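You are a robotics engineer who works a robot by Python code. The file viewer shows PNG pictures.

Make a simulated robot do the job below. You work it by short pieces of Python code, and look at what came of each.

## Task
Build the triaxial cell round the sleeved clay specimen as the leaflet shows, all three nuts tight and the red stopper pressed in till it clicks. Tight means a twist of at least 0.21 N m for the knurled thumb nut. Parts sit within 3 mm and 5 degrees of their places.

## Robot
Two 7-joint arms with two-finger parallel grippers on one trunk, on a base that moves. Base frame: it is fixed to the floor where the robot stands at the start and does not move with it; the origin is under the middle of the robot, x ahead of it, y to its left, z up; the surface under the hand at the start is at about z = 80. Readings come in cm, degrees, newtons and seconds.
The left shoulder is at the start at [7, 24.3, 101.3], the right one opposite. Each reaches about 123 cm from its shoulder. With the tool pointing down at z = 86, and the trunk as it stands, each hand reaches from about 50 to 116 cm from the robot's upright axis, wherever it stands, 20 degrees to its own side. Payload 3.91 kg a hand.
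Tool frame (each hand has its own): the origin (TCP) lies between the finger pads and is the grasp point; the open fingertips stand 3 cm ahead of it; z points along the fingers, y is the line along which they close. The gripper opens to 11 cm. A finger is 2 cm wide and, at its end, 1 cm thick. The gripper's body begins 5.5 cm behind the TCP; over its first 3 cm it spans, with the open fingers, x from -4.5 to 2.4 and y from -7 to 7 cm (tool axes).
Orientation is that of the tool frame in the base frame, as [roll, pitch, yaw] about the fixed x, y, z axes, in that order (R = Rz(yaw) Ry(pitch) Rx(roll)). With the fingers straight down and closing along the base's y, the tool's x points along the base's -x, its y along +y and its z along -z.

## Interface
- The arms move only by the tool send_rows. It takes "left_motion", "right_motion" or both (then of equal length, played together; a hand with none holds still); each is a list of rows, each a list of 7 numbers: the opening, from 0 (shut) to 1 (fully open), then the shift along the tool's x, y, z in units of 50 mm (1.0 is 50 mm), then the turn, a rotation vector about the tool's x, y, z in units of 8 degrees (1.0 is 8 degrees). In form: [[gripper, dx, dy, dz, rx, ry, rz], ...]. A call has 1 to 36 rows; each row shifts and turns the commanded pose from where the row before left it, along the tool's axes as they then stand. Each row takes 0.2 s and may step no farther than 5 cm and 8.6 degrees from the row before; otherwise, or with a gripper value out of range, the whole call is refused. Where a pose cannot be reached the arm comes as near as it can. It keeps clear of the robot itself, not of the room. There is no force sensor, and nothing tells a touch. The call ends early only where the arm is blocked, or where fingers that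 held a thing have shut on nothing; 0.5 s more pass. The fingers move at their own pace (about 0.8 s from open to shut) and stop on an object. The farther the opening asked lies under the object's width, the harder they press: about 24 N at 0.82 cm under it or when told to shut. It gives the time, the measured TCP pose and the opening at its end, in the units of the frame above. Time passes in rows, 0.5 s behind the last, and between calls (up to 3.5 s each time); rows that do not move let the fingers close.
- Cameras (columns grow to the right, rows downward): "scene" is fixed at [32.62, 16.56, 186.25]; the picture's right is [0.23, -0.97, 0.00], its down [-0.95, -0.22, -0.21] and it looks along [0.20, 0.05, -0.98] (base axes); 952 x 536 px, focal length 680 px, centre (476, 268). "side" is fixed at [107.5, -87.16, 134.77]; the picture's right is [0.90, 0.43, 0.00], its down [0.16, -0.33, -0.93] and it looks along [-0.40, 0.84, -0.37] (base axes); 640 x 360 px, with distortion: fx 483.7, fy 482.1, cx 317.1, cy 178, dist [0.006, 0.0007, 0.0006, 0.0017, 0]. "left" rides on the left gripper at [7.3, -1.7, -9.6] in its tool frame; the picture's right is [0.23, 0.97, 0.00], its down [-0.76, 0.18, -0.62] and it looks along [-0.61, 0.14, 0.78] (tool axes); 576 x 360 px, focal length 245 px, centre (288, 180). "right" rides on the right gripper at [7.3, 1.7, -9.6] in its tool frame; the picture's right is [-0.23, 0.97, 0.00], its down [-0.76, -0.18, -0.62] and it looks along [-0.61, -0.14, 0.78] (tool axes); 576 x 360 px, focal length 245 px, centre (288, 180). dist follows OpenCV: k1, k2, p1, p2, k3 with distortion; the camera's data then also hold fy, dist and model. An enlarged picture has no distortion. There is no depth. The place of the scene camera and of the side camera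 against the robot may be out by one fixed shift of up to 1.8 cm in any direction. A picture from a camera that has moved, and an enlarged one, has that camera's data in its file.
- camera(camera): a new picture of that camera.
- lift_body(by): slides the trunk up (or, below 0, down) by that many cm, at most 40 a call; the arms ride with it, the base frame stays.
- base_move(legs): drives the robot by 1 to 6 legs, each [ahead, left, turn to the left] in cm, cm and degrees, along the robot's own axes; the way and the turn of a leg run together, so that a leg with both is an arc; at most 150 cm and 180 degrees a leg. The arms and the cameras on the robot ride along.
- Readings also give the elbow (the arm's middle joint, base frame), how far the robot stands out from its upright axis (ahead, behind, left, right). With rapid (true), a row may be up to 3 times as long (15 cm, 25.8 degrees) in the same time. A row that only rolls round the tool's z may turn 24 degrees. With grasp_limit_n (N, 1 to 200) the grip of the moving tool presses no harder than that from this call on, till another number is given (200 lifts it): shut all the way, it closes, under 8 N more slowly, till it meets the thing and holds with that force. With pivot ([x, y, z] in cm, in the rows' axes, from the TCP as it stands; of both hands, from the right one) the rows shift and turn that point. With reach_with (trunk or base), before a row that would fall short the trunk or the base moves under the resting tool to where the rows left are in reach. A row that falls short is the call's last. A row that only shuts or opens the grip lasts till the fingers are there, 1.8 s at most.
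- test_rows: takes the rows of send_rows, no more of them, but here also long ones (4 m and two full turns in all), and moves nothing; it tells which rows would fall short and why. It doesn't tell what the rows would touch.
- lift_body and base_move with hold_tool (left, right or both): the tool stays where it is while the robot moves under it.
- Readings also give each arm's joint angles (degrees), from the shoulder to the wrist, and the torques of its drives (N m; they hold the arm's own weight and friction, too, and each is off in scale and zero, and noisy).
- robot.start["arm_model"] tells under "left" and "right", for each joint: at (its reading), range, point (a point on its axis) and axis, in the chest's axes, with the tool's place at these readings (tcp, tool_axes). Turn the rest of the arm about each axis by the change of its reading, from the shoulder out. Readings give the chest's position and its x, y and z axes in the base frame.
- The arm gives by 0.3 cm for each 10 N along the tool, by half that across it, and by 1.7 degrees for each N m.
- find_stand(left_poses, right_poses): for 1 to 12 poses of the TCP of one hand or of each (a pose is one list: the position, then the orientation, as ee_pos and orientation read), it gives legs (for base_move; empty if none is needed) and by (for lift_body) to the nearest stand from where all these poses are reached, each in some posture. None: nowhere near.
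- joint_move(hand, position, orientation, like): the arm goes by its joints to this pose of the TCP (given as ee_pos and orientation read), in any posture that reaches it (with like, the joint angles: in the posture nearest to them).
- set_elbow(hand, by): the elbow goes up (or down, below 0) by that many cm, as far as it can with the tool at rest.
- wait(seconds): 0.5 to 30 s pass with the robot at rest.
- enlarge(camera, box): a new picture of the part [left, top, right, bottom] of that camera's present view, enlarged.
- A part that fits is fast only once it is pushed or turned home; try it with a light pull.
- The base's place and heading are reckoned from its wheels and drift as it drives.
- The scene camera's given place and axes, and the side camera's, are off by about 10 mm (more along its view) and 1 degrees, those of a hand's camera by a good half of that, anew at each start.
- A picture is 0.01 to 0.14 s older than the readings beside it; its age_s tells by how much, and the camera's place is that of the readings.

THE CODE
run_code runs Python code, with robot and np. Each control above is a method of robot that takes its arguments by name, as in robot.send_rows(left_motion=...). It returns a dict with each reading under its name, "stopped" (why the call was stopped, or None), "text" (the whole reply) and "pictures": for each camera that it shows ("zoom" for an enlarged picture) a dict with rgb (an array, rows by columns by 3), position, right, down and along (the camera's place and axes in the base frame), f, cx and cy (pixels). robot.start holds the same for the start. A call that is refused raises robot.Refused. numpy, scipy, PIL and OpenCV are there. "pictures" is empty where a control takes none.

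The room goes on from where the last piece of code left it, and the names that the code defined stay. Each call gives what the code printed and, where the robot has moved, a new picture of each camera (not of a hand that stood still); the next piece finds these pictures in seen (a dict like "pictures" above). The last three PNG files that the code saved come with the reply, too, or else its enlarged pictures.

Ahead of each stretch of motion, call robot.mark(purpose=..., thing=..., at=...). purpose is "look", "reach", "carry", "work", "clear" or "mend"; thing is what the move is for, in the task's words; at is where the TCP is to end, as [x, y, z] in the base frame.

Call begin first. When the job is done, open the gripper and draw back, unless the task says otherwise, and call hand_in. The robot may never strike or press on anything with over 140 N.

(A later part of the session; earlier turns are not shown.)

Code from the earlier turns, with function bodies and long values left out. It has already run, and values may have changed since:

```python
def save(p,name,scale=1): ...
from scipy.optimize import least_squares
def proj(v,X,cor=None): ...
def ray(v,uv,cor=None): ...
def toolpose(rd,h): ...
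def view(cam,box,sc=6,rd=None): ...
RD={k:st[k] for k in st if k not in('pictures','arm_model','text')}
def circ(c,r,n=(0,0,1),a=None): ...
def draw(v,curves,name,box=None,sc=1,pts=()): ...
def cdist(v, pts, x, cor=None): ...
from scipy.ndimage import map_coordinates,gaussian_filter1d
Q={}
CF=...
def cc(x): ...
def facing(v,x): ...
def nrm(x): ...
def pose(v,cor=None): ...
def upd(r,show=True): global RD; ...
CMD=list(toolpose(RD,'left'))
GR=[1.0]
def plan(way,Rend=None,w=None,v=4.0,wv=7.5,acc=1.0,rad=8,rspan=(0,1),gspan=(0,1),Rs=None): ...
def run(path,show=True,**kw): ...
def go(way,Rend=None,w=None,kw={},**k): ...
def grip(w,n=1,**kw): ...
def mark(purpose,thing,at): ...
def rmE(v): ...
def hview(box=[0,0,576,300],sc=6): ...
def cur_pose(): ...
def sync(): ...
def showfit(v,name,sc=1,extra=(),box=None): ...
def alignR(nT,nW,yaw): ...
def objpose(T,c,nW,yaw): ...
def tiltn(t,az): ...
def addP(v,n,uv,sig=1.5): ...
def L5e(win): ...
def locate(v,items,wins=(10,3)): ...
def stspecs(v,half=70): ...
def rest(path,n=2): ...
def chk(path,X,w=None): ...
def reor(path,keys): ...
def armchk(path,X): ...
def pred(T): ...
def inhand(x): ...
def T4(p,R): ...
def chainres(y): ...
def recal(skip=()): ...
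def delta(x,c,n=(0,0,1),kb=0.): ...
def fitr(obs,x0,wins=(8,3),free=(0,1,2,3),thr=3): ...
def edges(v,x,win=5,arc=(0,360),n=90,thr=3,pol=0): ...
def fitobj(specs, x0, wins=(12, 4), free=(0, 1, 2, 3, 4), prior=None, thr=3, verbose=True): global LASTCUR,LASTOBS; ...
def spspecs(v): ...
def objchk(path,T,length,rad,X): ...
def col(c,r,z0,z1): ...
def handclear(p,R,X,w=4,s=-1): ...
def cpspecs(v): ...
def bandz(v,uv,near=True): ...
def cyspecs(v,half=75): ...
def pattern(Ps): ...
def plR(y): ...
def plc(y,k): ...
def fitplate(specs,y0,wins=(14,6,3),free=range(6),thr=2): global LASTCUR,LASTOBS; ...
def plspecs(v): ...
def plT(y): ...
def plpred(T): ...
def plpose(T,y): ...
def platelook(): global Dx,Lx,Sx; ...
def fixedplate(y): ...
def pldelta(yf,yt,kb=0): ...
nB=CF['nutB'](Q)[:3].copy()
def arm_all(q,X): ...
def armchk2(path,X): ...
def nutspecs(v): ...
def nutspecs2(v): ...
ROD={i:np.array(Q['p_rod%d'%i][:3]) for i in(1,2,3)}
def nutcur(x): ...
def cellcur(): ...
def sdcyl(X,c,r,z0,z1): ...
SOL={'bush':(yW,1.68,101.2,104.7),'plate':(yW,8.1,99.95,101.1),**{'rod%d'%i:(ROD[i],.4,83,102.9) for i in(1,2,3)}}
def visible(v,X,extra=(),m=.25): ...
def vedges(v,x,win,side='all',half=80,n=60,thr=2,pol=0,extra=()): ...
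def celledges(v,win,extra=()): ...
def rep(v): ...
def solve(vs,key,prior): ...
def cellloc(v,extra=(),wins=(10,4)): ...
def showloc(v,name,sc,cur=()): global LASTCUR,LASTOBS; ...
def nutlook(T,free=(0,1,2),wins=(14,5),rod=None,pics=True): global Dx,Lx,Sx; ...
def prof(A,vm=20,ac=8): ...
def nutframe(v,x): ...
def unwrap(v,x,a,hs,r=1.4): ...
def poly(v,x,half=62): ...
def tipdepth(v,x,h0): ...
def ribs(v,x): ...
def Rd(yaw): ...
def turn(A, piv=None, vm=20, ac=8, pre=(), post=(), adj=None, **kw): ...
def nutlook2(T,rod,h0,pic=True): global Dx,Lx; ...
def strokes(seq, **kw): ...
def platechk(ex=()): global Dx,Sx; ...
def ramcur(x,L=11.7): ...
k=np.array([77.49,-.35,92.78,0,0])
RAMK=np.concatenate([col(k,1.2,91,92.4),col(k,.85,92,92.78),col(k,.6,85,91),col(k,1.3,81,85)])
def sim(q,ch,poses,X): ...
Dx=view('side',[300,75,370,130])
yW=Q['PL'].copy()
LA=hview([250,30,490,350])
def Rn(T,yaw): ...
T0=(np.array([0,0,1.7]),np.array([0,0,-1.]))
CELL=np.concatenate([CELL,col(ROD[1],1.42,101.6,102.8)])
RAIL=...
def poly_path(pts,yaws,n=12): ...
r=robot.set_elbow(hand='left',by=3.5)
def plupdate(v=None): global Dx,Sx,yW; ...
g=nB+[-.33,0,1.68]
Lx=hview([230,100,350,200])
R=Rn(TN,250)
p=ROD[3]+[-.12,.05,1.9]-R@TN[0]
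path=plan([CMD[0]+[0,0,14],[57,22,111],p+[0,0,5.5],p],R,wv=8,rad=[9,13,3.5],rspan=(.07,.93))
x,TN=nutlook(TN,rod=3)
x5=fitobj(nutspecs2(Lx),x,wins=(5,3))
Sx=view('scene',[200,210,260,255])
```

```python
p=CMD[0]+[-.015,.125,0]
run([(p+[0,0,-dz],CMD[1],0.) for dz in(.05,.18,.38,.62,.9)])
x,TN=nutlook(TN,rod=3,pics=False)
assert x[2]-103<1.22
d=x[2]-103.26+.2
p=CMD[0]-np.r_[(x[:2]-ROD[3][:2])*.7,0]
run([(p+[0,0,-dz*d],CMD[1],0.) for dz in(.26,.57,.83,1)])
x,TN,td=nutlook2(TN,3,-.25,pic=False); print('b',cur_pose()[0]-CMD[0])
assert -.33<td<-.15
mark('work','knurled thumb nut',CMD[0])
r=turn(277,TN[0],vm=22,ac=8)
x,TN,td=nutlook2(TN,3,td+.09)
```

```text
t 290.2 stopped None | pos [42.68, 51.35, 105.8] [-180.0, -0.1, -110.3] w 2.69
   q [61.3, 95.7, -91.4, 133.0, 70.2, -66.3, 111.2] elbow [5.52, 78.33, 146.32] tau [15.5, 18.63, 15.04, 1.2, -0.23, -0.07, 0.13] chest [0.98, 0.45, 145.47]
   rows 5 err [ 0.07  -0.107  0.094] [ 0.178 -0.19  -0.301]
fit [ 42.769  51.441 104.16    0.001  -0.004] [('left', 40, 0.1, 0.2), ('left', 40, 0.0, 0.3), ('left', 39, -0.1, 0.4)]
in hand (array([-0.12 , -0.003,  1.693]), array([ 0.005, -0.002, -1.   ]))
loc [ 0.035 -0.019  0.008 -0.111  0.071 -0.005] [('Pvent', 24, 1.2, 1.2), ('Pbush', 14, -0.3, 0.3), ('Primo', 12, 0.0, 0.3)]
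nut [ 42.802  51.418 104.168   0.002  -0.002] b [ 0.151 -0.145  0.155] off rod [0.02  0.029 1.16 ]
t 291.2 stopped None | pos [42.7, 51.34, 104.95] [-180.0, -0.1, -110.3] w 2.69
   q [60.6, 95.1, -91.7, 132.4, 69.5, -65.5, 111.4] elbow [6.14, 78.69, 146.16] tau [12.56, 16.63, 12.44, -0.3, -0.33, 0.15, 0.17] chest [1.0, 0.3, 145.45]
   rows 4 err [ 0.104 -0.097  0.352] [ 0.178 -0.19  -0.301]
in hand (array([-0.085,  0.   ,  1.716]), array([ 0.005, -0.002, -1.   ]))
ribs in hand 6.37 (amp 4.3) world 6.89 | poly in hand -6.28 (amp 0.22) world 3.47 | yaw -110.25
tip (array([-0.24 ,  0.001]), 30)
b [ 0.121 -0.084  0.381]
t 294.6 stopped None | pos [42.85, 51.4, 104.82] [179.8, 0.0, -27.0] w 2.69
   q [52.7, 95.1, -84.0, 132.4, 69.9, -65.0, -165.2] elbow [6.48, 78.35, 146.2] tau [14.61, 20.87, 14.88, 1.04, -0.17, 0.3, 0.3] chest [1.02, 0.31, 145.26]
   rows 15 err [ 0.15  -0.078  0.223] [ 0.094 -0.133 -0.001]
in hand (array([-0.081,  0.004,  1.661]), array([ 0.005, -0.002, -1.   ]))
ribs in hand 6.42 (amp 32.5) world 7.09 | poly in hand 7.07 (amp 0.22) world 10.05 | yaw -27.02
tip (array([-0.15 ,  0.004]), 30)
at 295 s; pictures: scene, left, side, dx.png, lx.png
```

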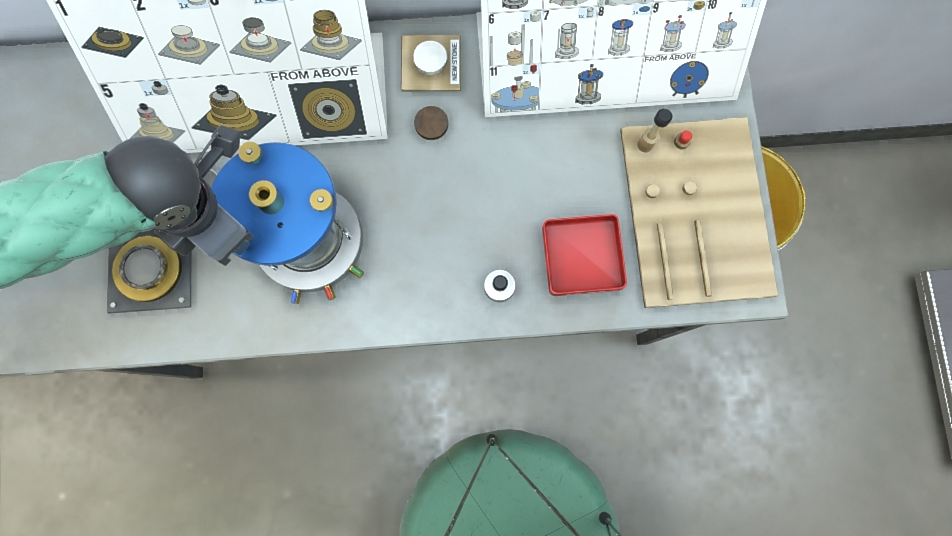

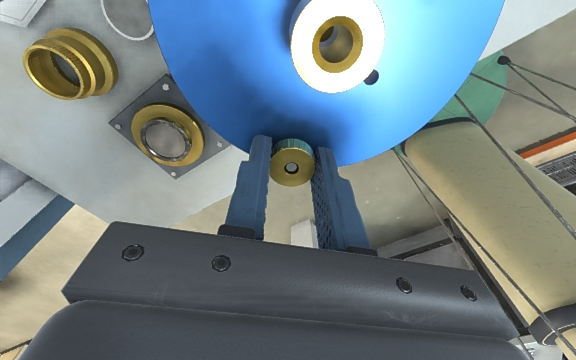

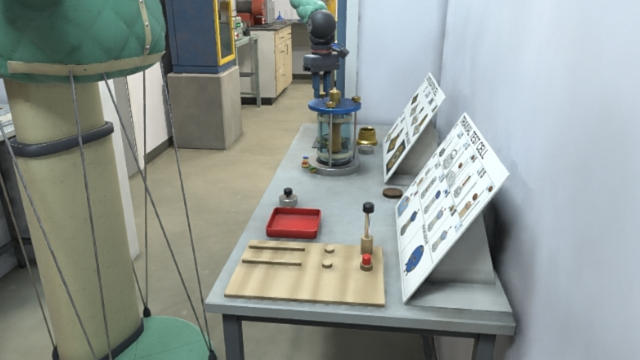

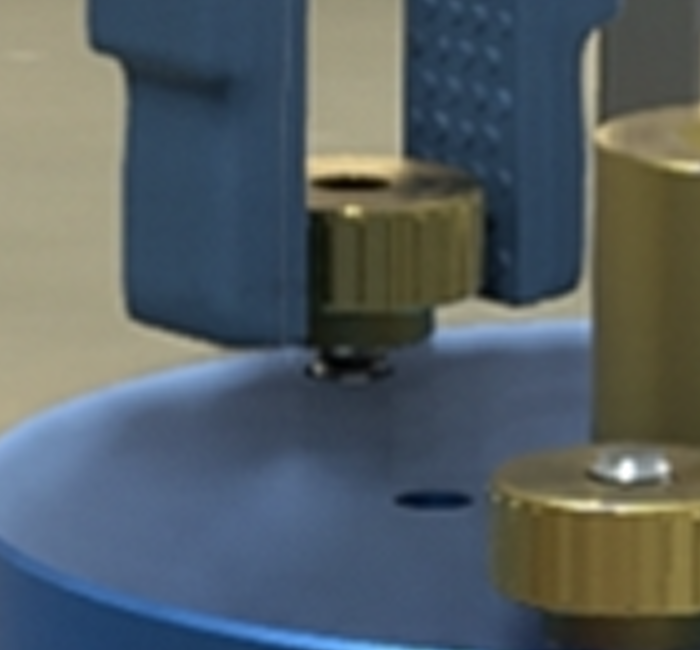

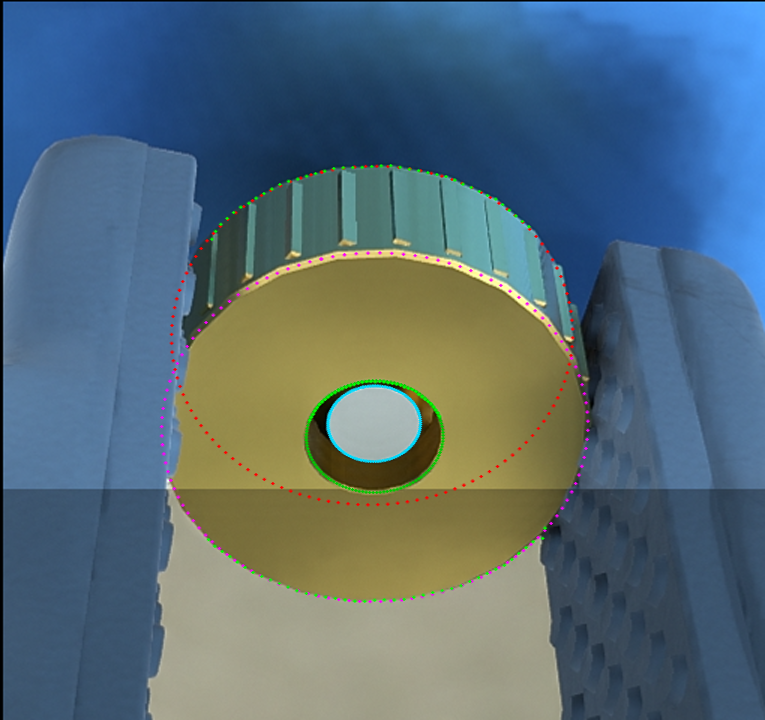

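```python
sh=CMD[1]@np.array([TN[0][0],TN[0][1],0])+[0,0,.2]
r=strokes([('g',3.9),('t',-331,23.5,10,sh)])
x,TN,td=nutlook2(T0,3,td,pic=False)
off=CMD[1]@np.array([TN[0][0],TN[0][1],0]); print(off)
assert np.linalg.norm(off)<.15
r=strokes([('g',0),('t',332,23.5,10,off*.7+[0,0,-.05])])
t0=td; x,TN,td=nutlook2(TN,3,td+.11,pic=False); assert td-t0>.08
for i in range(2):
    r=strokes([('g',3.9),('t',-332,23.5,10,[0,0,-.09]),('g',0),('t',332,23.5,10,None)])
    t0=td; x,TN,td=nutlook2(TN,3,td+.11,pic=(i==1))
    assert td-t0>.08 and np.hypot(*TN[0][:2])<.15
```

```text
t 298.9 stopped None | pos [42.81, 51.44, 104.93] [-180.0, 0.1, -56.3] w 3.89
   q [58.8, 95.0, -90.0, 132.5, 69.3, -65.7, 165.7] elbow [6.07, 78.3, 146.22] tau [15.97, 20.31, 15.48, 2.5, 0.04, 0.02, 0.13] chest [1.08, 0.37, 145.63]
   rows 18 err [ 0.184 -0.072  0.133] [ 0.042 -0.244 -0.301]
in hand (array([-0.002,  0.033,  1.758]), array([-0., -0., -1.]))
ribs in hand -6.02 (amp 19.5) world 6.97 | poly in hand 7.23 (amp 0.18) world 10.99 | yaw -56.24
tip (array([-0.152, -0.002]), 30)
[-0.029 -0.017  0.   ]
t 303.1 stopped None | pos [42.68, 51.49, 104.72] [179.9, -0.1, -28.3] w 2.56
   q [54.1, 95.1, -85.7, 132.3, 69.5, -64.9, -166.3] elbow [6.41, 78.45, 146.41] tau [15.96, 23.78, 16.23, 0.76, -0.66, -0.03, 0.22] chest [0.95, 0.31, 145.58]
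   rows 18 err [ 0.074 -0.01  -0.028] [-0.176 -0.341 -0.3  ]
in hand (array([-0.013,  0.002,  1.682]), array([-0., -0., -1.]))
ribs in hand -5.73 (amp 29.1) world 7.56 | poly in hand 7.13 (amp 0.16) world 8.88 | yaw -28.25
tip (array([-0.032,  0.   ]), 30)
t 311.5 stopped None | pos [42.81, 51.45, 104.7] [179.9, 0.0, -28.5] w 2.7
   q [54.6, 95.0, -86.3, 132.3, 69.3, -65.0, -166.4] elbow [6.41, 78.45, 146.41] tau [16.95, 24.26, 17.27, 0.34, -0.49, -0.29, 0.24] chest [0.98, 0.33, 145.5]
   rows 36 err [ 0.204 -0.05   0.042] [-0.129 -0.252 -0.5  ]
in hand (array([0.011, 0.002, 1.7  ]), array([-0., -0., -1.]))
ribs in hand -4.44 (amp 34.9) world 8.66 | poly in hand 5.26 (amp 0.22) world 6.82 | yaw -28.44
tip (array([0.082, 0.001]), 30)
t 319.9 stopped None | pos [42.68, 51.45, 104.61] [-180.0, 0.2, -28.4] w 2.52
   q [52.6, 94.9, -84.5, 132.3, 69.1, -64.9, -166.1] elbow [6.37, 78.35, 146.47] tau [17.6, 25.81, 17.26, 1.5, -0.48, -0.23, 0.14] chest [1.01, 0.36, 145.46]
   rows 36 err [ 0.074 -0.05   0.042] [ 0.053 -0.124 -0.4  ]
in hand (array([-0.019,  0.005,  1.741]), array([-0.,  0., -1.]))
ribs in hand -0.41 (amp 26.5) world 12.78 | poly in hand -6.42 (amp 0.13) world 10.24 | yaw -28.34
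tip (array([0.201, 0.006]), 29)
at 320 s; pictures: scene, side, dx.png, lx.png
```

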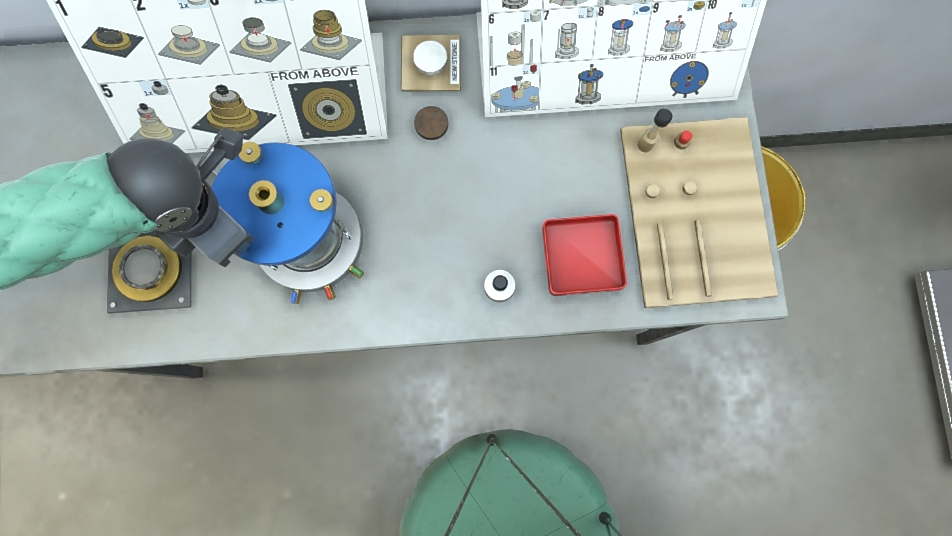

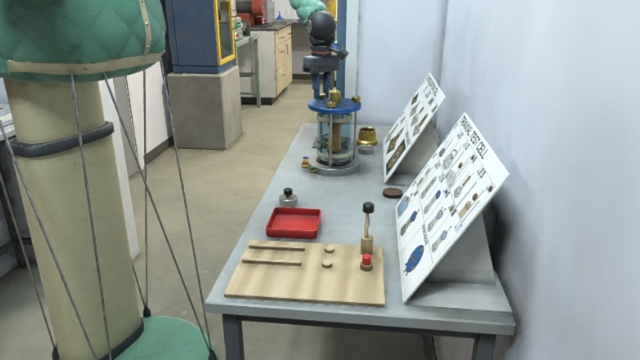

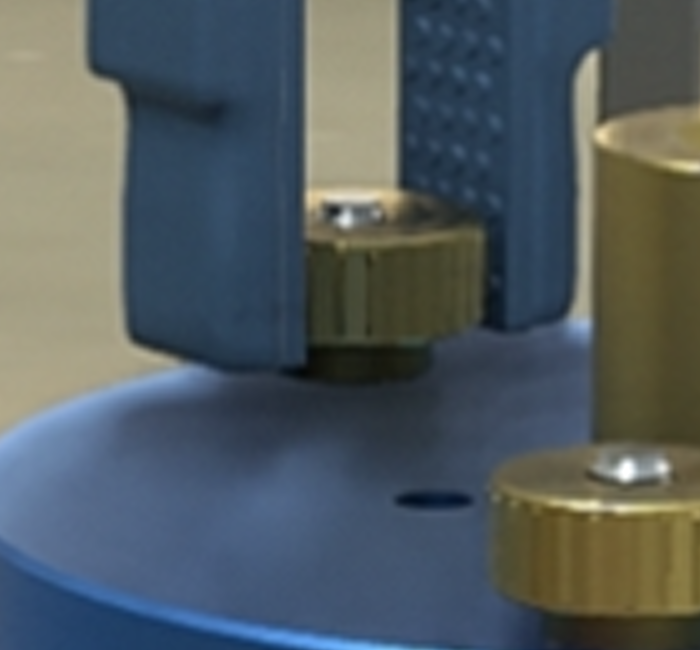

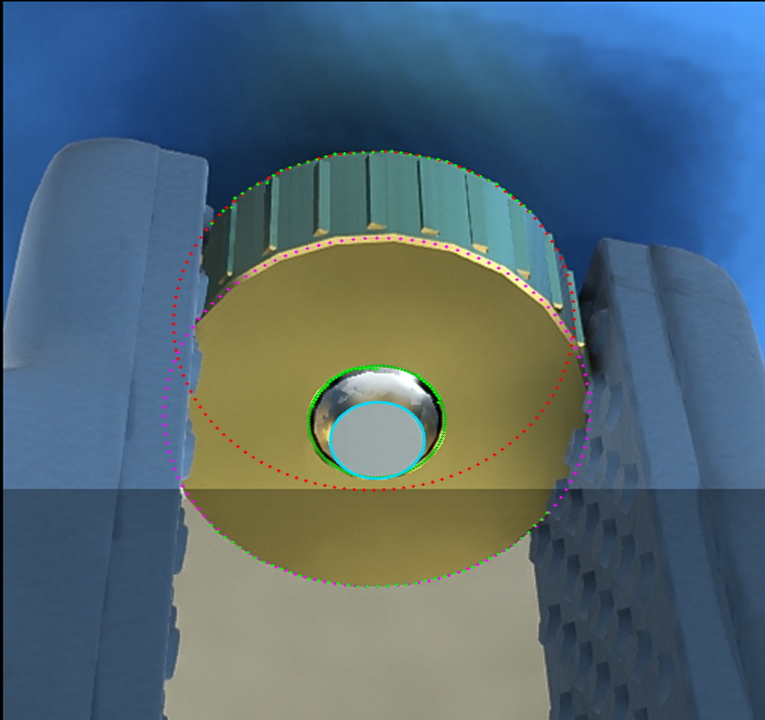

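```python
r=strokes([('g',3.9),('t',-290,23.5,10,[0,0,-.1]),('g',0),('t',160,23.5,9,None)])
x,TN,td=nutlook2(TN,3,td+.05,pic=False)
r=strokes([('t',[5,9,9,8,6,5,3,2,1.5,1,1],0,0,None)])
x,TN,td=nutlook2(TN,3,td+.01)
```

```text
t 326.3 stopped None | pos [42.75, 51.5, 104.39] [-179.8, -0.3, 101.8] w 2.7
   q [54.0, 94.8, -85.9, 132.2, 69.0, -65.1, -35.8] elbow [6.31, 78.53, 146.07] tau [17.18, 23.13, 16.07, 2.61, -0.26, 0.2, 0.3] chest [0.94, 0.42, 145.59]
   rows 26 err [ 0.144 -0.    -0.078] [ 0.212 -0.042 -0.199]
in hand (array([-0.061,  0.005,  1.709]), array([-0.,  0., -1.]))
ribs in hand 6.53 (amp 21.2) world 11.50 | poly in hand -4.86 (amp 0.19) world 7.03 | yaw 101.89
tip (array([0.252, 0.003]), 30)
t 328.8 stopped None | pos [42.9, 51.61, 104.45] [179.9, 0.1, 51.9] w 2.66
   q [58.2, 94.9, -90.1, 132.1, 69.0, -64.8, -86.2] elbow [6.26, 78.3, 146.26] tau [16.87, 20.35, 16.44, 3.25, -0.36, 0.46, 0.05] chest [1.1, 0.45, 145.66]
   rows 11 err [ 0.294  0.11  -0.018] [-0.179 -0.317  0.401]
in hand (array([-0.098, -0.003,  1.701]), array([-0.,  0., -1.]))
ribs in hand 0.71 (amp 32.0) world 11.11 | poly in hand 2.35 (amp 0.20) world 9.30 | yaw 51.94
tip (array([ 0.261, -0.005]), 30)
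at 329 s; pictures: scene, left, side, dx.png, lx.png
```

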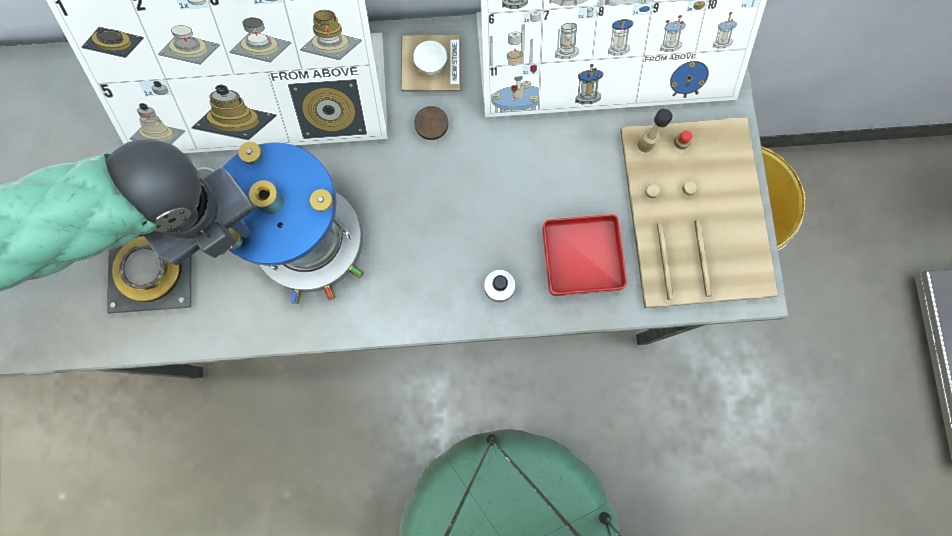

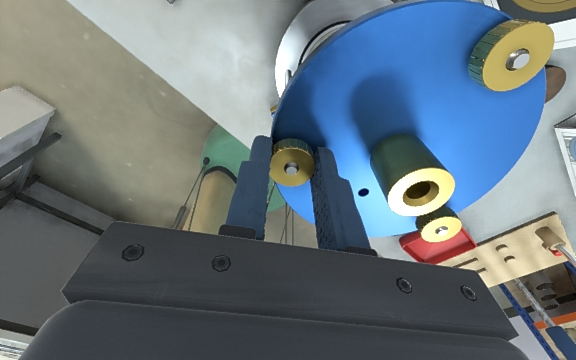

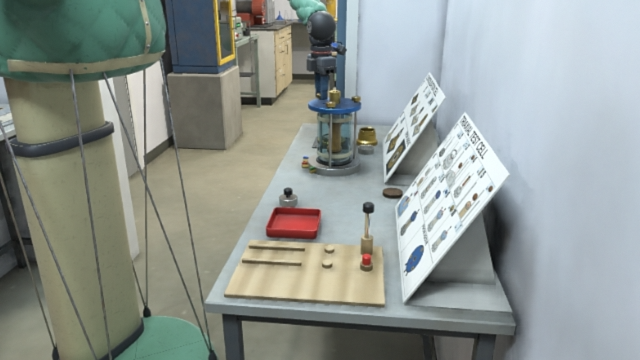

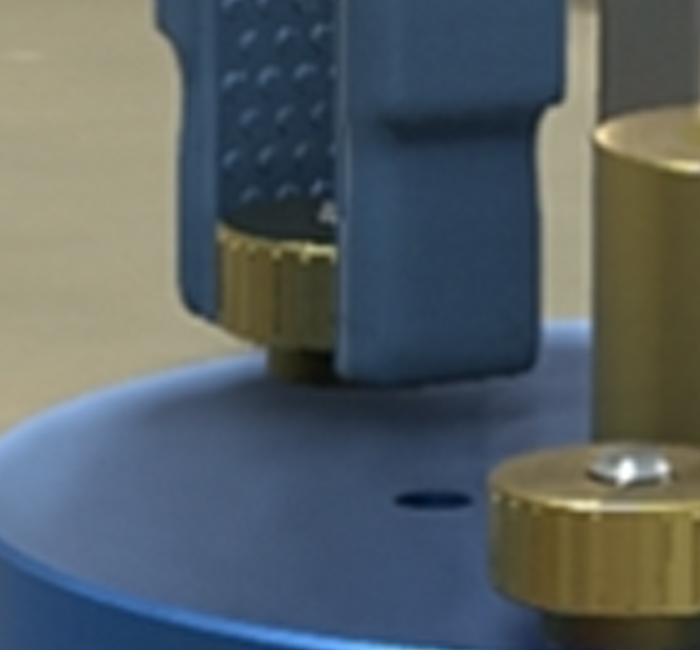

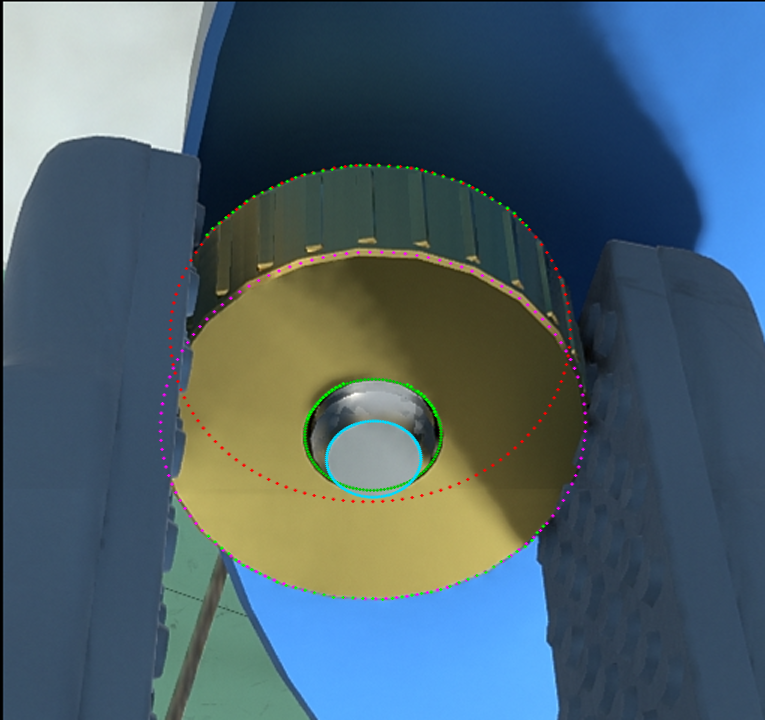

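```python
Sb=view('scene',[625,100,710,180]); Db=view('side',[335,195,385,280])
def rays(v,pts):
    o=[ray(v,u) for u in pts]; return o[0][0],np.array([d/np.linalg.norm(d) for _,d in o])
def siledges(v,x,r,h0,h1,win,n=14,thr=2,sides=(1,-1)):
    N=nrm(x[3:5]); c=pose(v)[0]; d=c-x[:3]; d-=N*(d@N); D=np.linalg.norm(d); d/=D; e=np.cross(N,d); out=[]; im=v['rgb']; s=np.arange(-win-2,win+2.01,.25)
    for sg in sides:
        o=r*(d*r/D+sg*e*np.sqrt(1-(r/D)**2)); uv=proj(v,x[:3]+o+np.outer(np.linspace(h0,h1,n),N)); t=uv[-1]-uv[0]; t/=np.linalg.norm(t); m=np.array([t[1],-t[0]])
        for p in uv:
            if not(win+8<p[0]<im.shape[1]-win-8 and win+8<p[1]<im.shape[0]-win-8): continue
            x0,y0=int(p[0])-win-6,int(p[1])-win-6; sub=im[y0:y0+2*win+14,x0:x0+2*win+14].astype(float)
            q=p+s[:,None,None]*m+np.array([-1.5,0,1.5])[None,:,None]*t-[x0,y0]
            pr=np.stack([map_coordinates(sub[...,k_],[q[...,1],q[...,0]],order=1).mean(1) for k_ in range(3)],1)
            g2=np.linalg.norm(gaussian_filter1d(pr,3,axis=0,order=1)*4,axis=1)[8:-8]; i=np.argmax(g2)
            if g2[i]>thr and 0<i<len(g2)-1: out.append(p+m*s[i+8])
    return np.array(out).reshape(-1,2)
def sdist(v,rr,x,r):
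    c,D=rr; N=nrm(x[3:5]); w=np.cross(D,N); nw=np.linalg.norm(w,axis=1); w=w/nw[:,None]; o=x[:3]-c
    L=np.linalg.norm(o-N*(o@N))/nw
    return (np.abs(w@o)-r)/L*v['f']
def fitrev(specs,x0,P,freeP=(),wins=(10,4),free=(0,1,2,3,4),prior=(9,9,9,1,1),thr=2):
    # specs: ('c',v,hkey,rkey,side,half,pol) | ('s',v,rkey,h0,h1,sides)
    global LASTOBS
    x=np.array(x0,float); P=dict(P); free=list(free); val=lambda k,P:P[k] if isinstance(k,str) else k
    cx=lambda x,h,r:np.r_[x[:3]+h*nrm(x[3:]),r,x[3:5]]
    for win in wins:
        obs=[]
        for sp in specs:
            v=sp[1]; w_=win if v['cam']=='left' else max(3,int(win*.4))
            if sp[0]=='c':
                c=cx(x,val(sp[2],P),val(sp[3],P)); a=facing(v,c); half=sp[5]; side=sp[4]
                arc={'all':(0,350),'near':(a-half,a+half),'far':(a+180-half,a+180+half)}[side] if isinstance(side,str) else (a+side[0],a+side[1])
                pts=edges(v,c,w_,arc,30,thr,sp[6]); rr=None
            else:
                pts=siledges(v,x,val(sp[2],P),sp[3],sp[4],w_,thr=thr,sides=sp[5]); rr=rays(v,pts) if len(pts) else None
            if len(pts)>3: obs.append((v,pts,sp,rr))
        def one(o,x,P):
            v,pts,sp,rr=o
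            return cdist(v,pts,cx(x,val(sp[2],P),val(sp[3],P))) if sp[0]=='c' else sdist(v,rr,x,val(sp[2],P))
        def un(y):
            z=x.copy(); z[free]=y[:len(free)]; return z,{**P,**dict(zip(freeP,y[len(free):]))}
        def res(y):
            z,PP=un(y); return np.concatenate([one(o,z,PP)/o[0].get('sig',1) for o in obs]+[(z-np.array(x0))/np.array(prior)])
        s=least_squares(res,np.r_[x[free],[P[k_] for k_ in freeP]],loss='soft_l1',x_scale='jac'); s=least_squares(res,s.x,loss='cauchy',f_scale=1.2,x_scale='jac'); x,P=un(s.x)
    print('fit',x,{k_:round(float(P[k_]),3) for k_ in freeP},[(o[0]['cam'][:2],o[2][2],len(o[1]),round(float(np.median(one(o,x,P))),1),round(float(np.median(np.abs(one(o,x,P)))),1)) for o in obs])
    LASTOBS=obs; return x,P
PR=dict(rt=.85,rk=1.19,h1=-.35,h2=-1.7,rs=.59)
def ramcur(x,L=11.8): n=nrm(x[3:]); return [circ(x[:3],PR['rt'],n),circ(x[:3]+PR['h1']*n,PR['rk'],n),circ(x[:3]+PR['h2']*n,PR['rk'],n),np.concatenate([circ(x[:3]-h*n,PR['rs'],n) for h in(3,5,7.7,L)])]
sp=[('c',Sb,0,'rt','all',0,0),('c',Sb,'h1','rk','far',85,0),('c',Sb,'h2','rk','near',85,0),('s',Sb,'rs',-4,-7,(1,-1)),('c',Db,0,'rt','far',50,0),('c',Db,'h2','rk','near',85,0),('s',Db,'rk',-.5,-1.5,(1,-1)),('s',Db,'rs',-2.6,-7,(1,-1))]
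kr,PR=fitrev(sp,k,PR,('rt','rk','h2','rs'),wins=(12,6))
LASTCUR=ramcur(kr); showfit(Sb,'sb.png',2); showfit(Db,'db.png',2)
PS=dict(rt=.68,rk=.89,h1=-.2,h2=-1.8)
def stcur(x): n=nrm(x[3:]); return [circ(x[:3],PS['rt'],n),circ(x[:3]+PS['h1']*n,PS['rk'],n),circ(x[:3]+PS['h2']*n,PS['rk'],n)]
sp=[]
for v in(Sb,Db,LA): sp+=[('c',v,0,'rt','all',0,0),('c',v,'h2','rk','near',85,0),('s',v,'rk',-.3,-1.6,(1,-1))]
sp+=[('c',Sb,'h1','rk','far',85,0),('c',LA,'h1','rk','near',80,0)]
ks,PS=fitrev(sp,np.r_[Q['p_stop'],0,0],PS,('rt','rk','h1','h2'),wins=(14,6,4))
LASTCUR=ramcur(kr)+stcur(ks); showfit(LA,'la.png',.6)
```

```text
fit [77.512 -0.337 92.78   0.008 -0.008] {'rt': 0.901, 'rk': 1.194, 'h2': -1.706, 'rs': 0.57} [('sc', 0, 25, -0.0, 0.5), ('sc', 'h1', 30, 0.5, 0.5), ('sc', 'h2', 30, -0.2, 0.2), ('sc', 'rs', 23, 0.2, 0.3), ('si', 0, 30, -0.0, 0.0), ('si', 'h2', 30, -0.0, 0.4), ('si', 'rk', 28, -0.2, 0.4), ('si', 'rs', 28, -0.0, 0.4)]
fit [79.488 -5.997 83.999  0.001 -0.003] {'rt': 0.701, 'rk': 0.897, 'h1': -0.212, 'h2': -1.76} [('sc', 0, 25, 0.3, 0.5), ('sc', 'h2', 30, 0.1, 0.3), ('sc', 'rk', 28, -0.4, 0.4), ('si', 0, 28, 0.0, 0.3), ('si', 'h2', 30, 0.0, 0.3), ('si', 'rk', 28, -0.5, 0.5), ('le', 0, 29, -0.0, 0.3), ('le', 'h2', 27, -0.2, 0.5), ('le', 'rk', 28, 0.5, 0.5), ('sc', 'h1', 30, -0.5, 0.5), ('le', 'h1', 29, -0.0, 0.3)]
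at 329 s; pictures: sb.png, db.png, la.png
```

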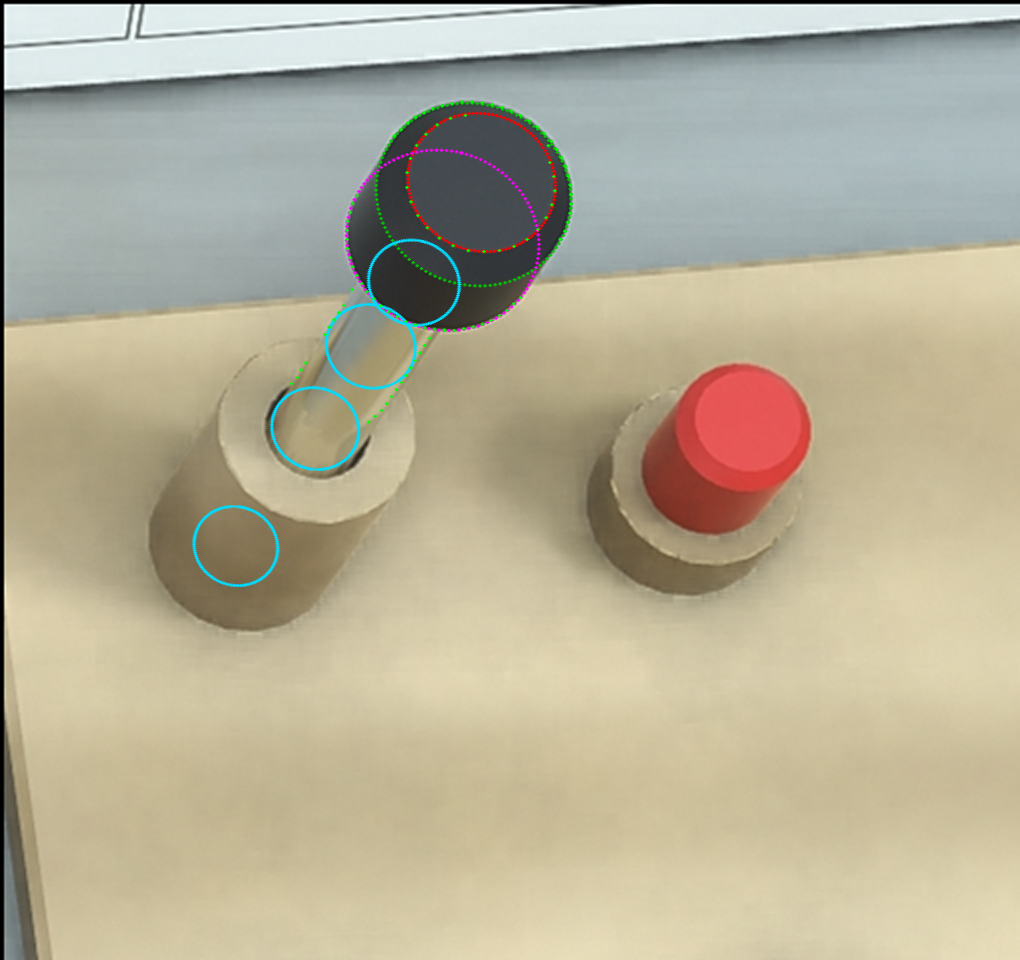

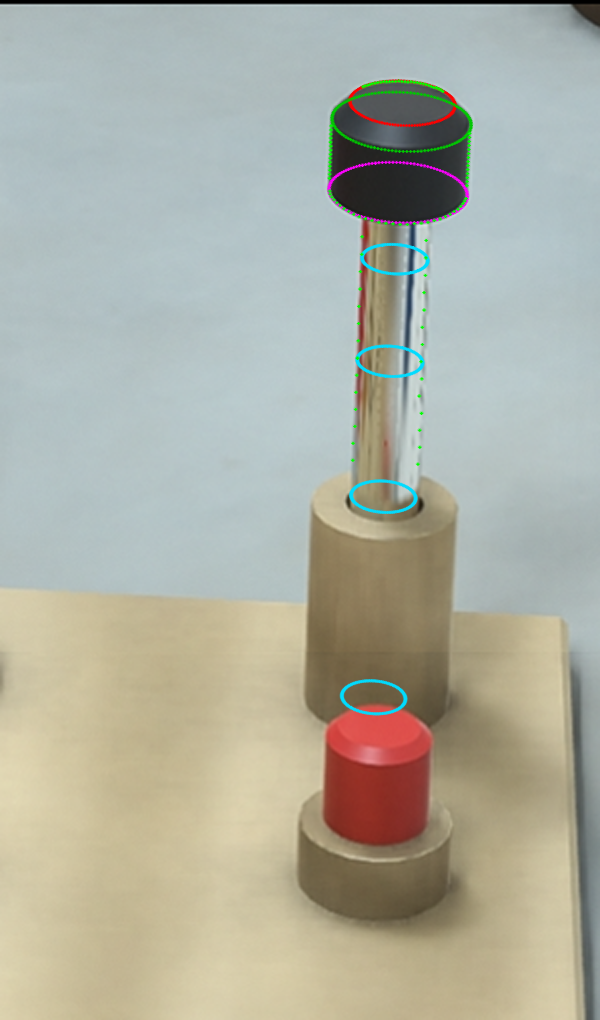

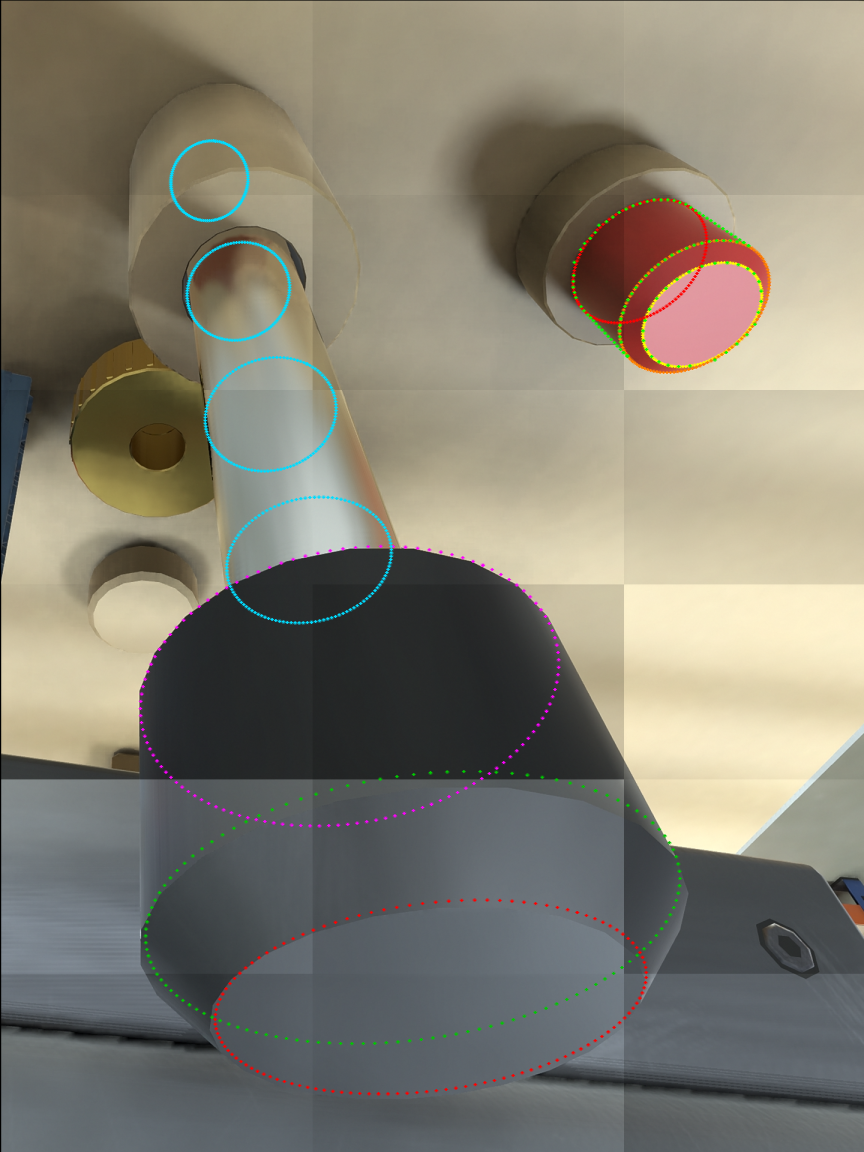

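```python
PR=dict(rt=.893,rk=1.19,h1=-.3,h2=-1.7,rs=.595)
kr2,PR2=fitrev([('c',LA,0,'rt','all',0,0),('c',LA,'h1','rk','near',70,0),('c',LA,'h2','rk','near',70,0),('s',LA,'rk',-.5,-1.5,(1,-1)),('s',LA,'rs',-3.6,-7,(1,-1))],[77.5,-.33,92.78,0,0],PR,('rt','h1','h2','rs'),wins=(24,8),thr=1)
SOL['nut3']=(ROD[3],1.45,101.2,102.8); CELL=np.concatenate([CELL,col(ROD[3],1.42,101.6,102.8)])
kr=np.array([77.5,-.33,92.78,0,0])
g=kr[:3]+[-.12,.05,.7]
GR0=GR[0]; GR[0]=4.3/11
path=plan([CMD[0]+[0,0,8],[58,27,111],g+[0,0,8],g],Rd(150),rad=[4,14,5],rspan=(.1,.88))
GR[0]=GR0
print(chk(path[2:],CELL),chk(path,RAMK),armchk2(path,CELL),len(path))
assert chk(path,RAMK)[0]>.5 and chk(path[2:],CELL)[0]>.5 and armchk2(path,CELL)[0]>4
mark('clear','knurled thumb nut',CMD[0]+[0,0,4])
grip(4.3)
x,TN,td=nutlook2(TN,3,td,pic=False)
mark('reach','ram',g)
run(rest(path,2))
Lx=hview([230,70,350,220])
def ramspecs(v): return [('c',v,0,'rt','all',0,0),('c',v,'h1','rk','far',55,0),('c',v,'h2','rk','near',50,0)]
x,_=fitrev(ramspecs(Lx),kr,PR,wins=(20,6),free=(0,1,2),thr=1); TR=inhand(x); LASTCUR=ramcur(x); showfit(Lx,'lx.png'); print('b',cur_pose()[0]-CMD[0])
```

```text
fit [77.53  -0.292 92.821  0.001  0.   ] {'rt': 0.893, 'h1': -0.3, 'h2': -1.691, 'rs': 0.594} [('le', 0, 27, 0.0, 0.5), ('le', 'h1', 30, 0.1, 0.4), ('le', 'h2', 30, -0.1, 0.6), ('le', 'rk', 28, 0.3, 0.4), ('le', 'rs', 28, -0.1, 0.9)]
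(2.3, 'fing') (0.95, 'fing') (np.float64(9.6), array([ 59.,  23., -82.,  87.,  63., -84.,  34.]), array([ 53.,  43., 119.])) 24
t 329.9 stopped None | pos [42.84, 51.41, 104.52] [-179.8, 0.0, 51.1] w 4.36
   q [58.2, 94.7, -89.9, 132.1, 69.1, -65.2, -86.8] elbow [6.19, 78.64, 146.04] tau [15.67, 20.59, 15.31, 2.76, -0.02, 0.19, 0.2] chest [1.11, 0.42, 145.66]
   rows 1 err [ 0.234 -0.09   0.052] [ 0.084 -0.144 -0.4  ]
in hand (array([-0.116, -0.088,  1.755]), array([-0.,  0., -1.]))
ribs in hand 1.64 (amp 28.7) world 11.30 | poly in hand 2.37 (amp 0.18) world 8.57 | yaw 51.20
tip (array([ 0.26, -0.  ]), 30)
t 335.7 stopped None | pos [77.16, -0.53, 93.63] [179.9, 0.2, 149.4] w 4.36
   q [59.3, 23.5, -81.7, 88.1, 61.5, -84.4, 33.2] elbow [51.24, 42.44, 119.87] tau [49.68, -0.42, 18.35, 5.53, 0.03, 0.15, 0.17] chest [1.58, -0.18, 145.49]
   rows 26 err [-0.22 -0.25  0.15] [-0.056 -0.523 -0.6  ]
fit [77.409 -0.281 92.826  0.     0.   ] {} [('le', 0, 28, 0.2, 0.3), ('le', 'h1', 30, -0.2, 0.2), ('le', 'h2', 30, -0.0, 0.3)]
in hand (array([-0.006,  0.382,  0.845]), array([-0.003,  0.002, -1.   ]))
b [-0.173 -0.327  0.19 ]
at 336 s; pictures: scene, right, left, side, lx.png
```

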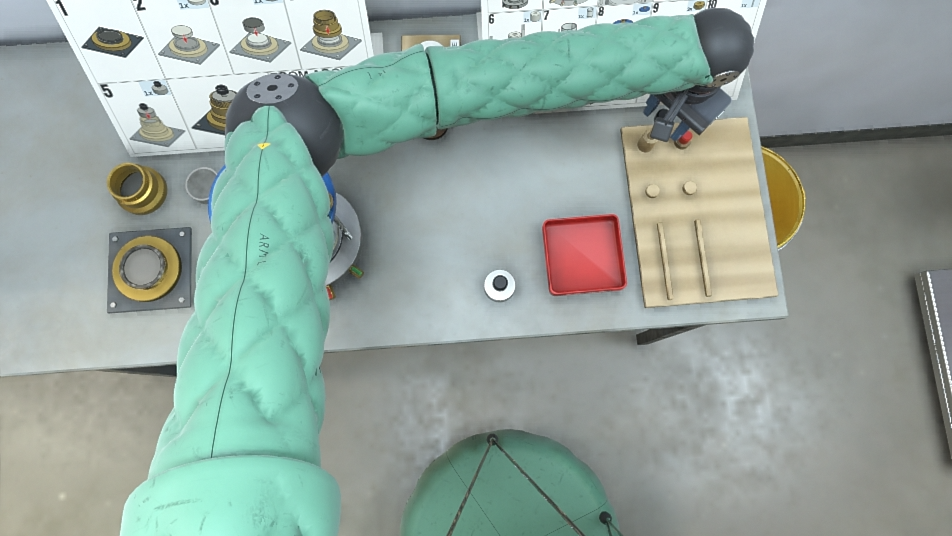

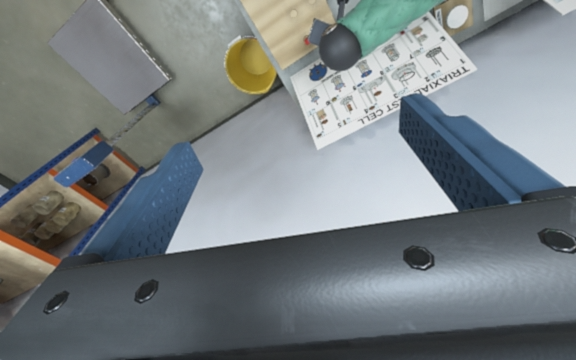

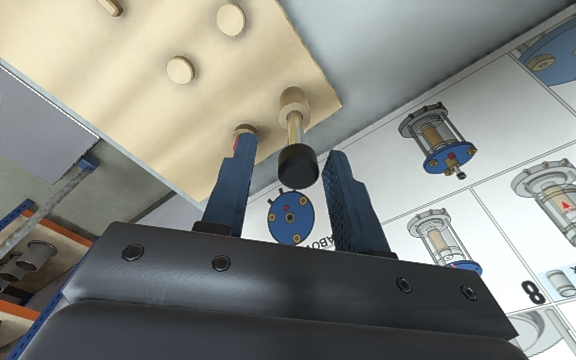

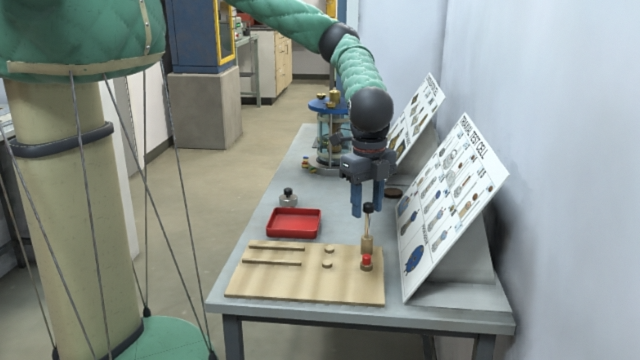

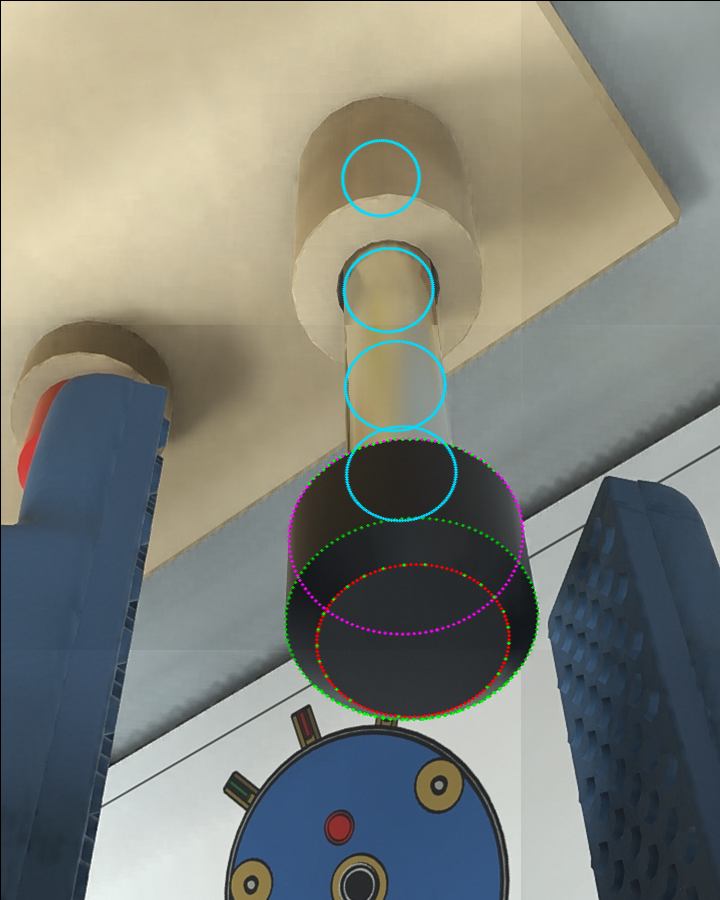

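```python
p=CMD[0]+CMD[1]@np.array([0,.32,0.05])
run([(p,CMD[1],3.3/11)])
Lx=hview([230,70,350,220]); x,_=fitrev(ramspecs(Lx),x,PR,wins=(20,6),free=(0,1,2),thr=1); TR=inhand(x)
assert np.hypot(*TR[0][:2])<.25
p=CMD[0]+CMD[1]@np.array([TR[0][0],TR[0][1],0])*.7
run([(p,CMD[1],0.),(p,CMD[1],0.)])
Lx=hview([230,70,350,220]); Db=view('side',[335,195,385,280])
x,_=fitrev(ramspecs(Lx)+[('s',Lx,'rs',-4.8,-7.3,(1,-1))],x,PR,wins=(16,6),thr=1,prior=(9,9,9,.01,.01)); TR=inhand(x); LASTCUR=ramcur(x); showfit(Lx,'lx.png'); print('b',cur_pose()[0]-CMD[0]); draw(Db,ramcur(x),'db.png',sc=2)
```

```text
t 336.4 stopped None | pos [77.41, -0.27, 93.75] [179.9, 0.1, 149.4] w 3.33
   q [59.3, 23.7, -81.6, 88.0, 61.6, -84.4, 33.0] elbow [51.4, 42.85, 120.0] tau [50.83, 0.18, 17.67, 5.7, -0.12, -0.02, 0.12] chest [1.58, -0.15, 145.5]
   rows 1 err [-0.13  -0.267  0.321] [-0.006 -0.437 -0.6  ]
fit [77.482 -0.246 92.859  0.     0.   ] {} [('le', 0, 29, 0.2, 0.2), ('le', 'h1', 30, -0.0, 0.2), ('le', 'h2', 30, -0.0, 0.2)]
in hand (array([-0.004,  0.103,  0.905]), array([-0.002,  0.002, -1.   ]))
t 337.4 stopped None | pos [77.43, -0.24, 93.74] [179.9, 0.1, 149.4] w 2.28
   q [59.4, 23.6, -81.5, 87.9, 61.7, -84.4, 32.9] elbow [51.13, 42.53, 120.04] tau [48.8, 0.72, 17.96, 5.06, 0.16, 0.04, 0.16] chest [1.56, -0.16, 145.5]
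   rows 2 err [-0.149 -0.298  0.311] [-0.006 -0.437 -0.6  ]
fit [77.433 -0.255 92.842 -0.005 -0.004] {} [('le', 0, 25, 0.0, 0.2), ('le', 'h1', 30, -0.2, 0.2), ('le', 'h2', 30, -0.0, 0.3), ('le', 'rs', 28, -0.4, 0.8)]
in hand (array([ 0.065, -0.01 ,  0.97 ]), array([ 0.001, -0.004, -1.   ]))
b [-0.086 -0.338  0.383]
at 337 s; pictures: scene, left, side, lx.png, db.png
```

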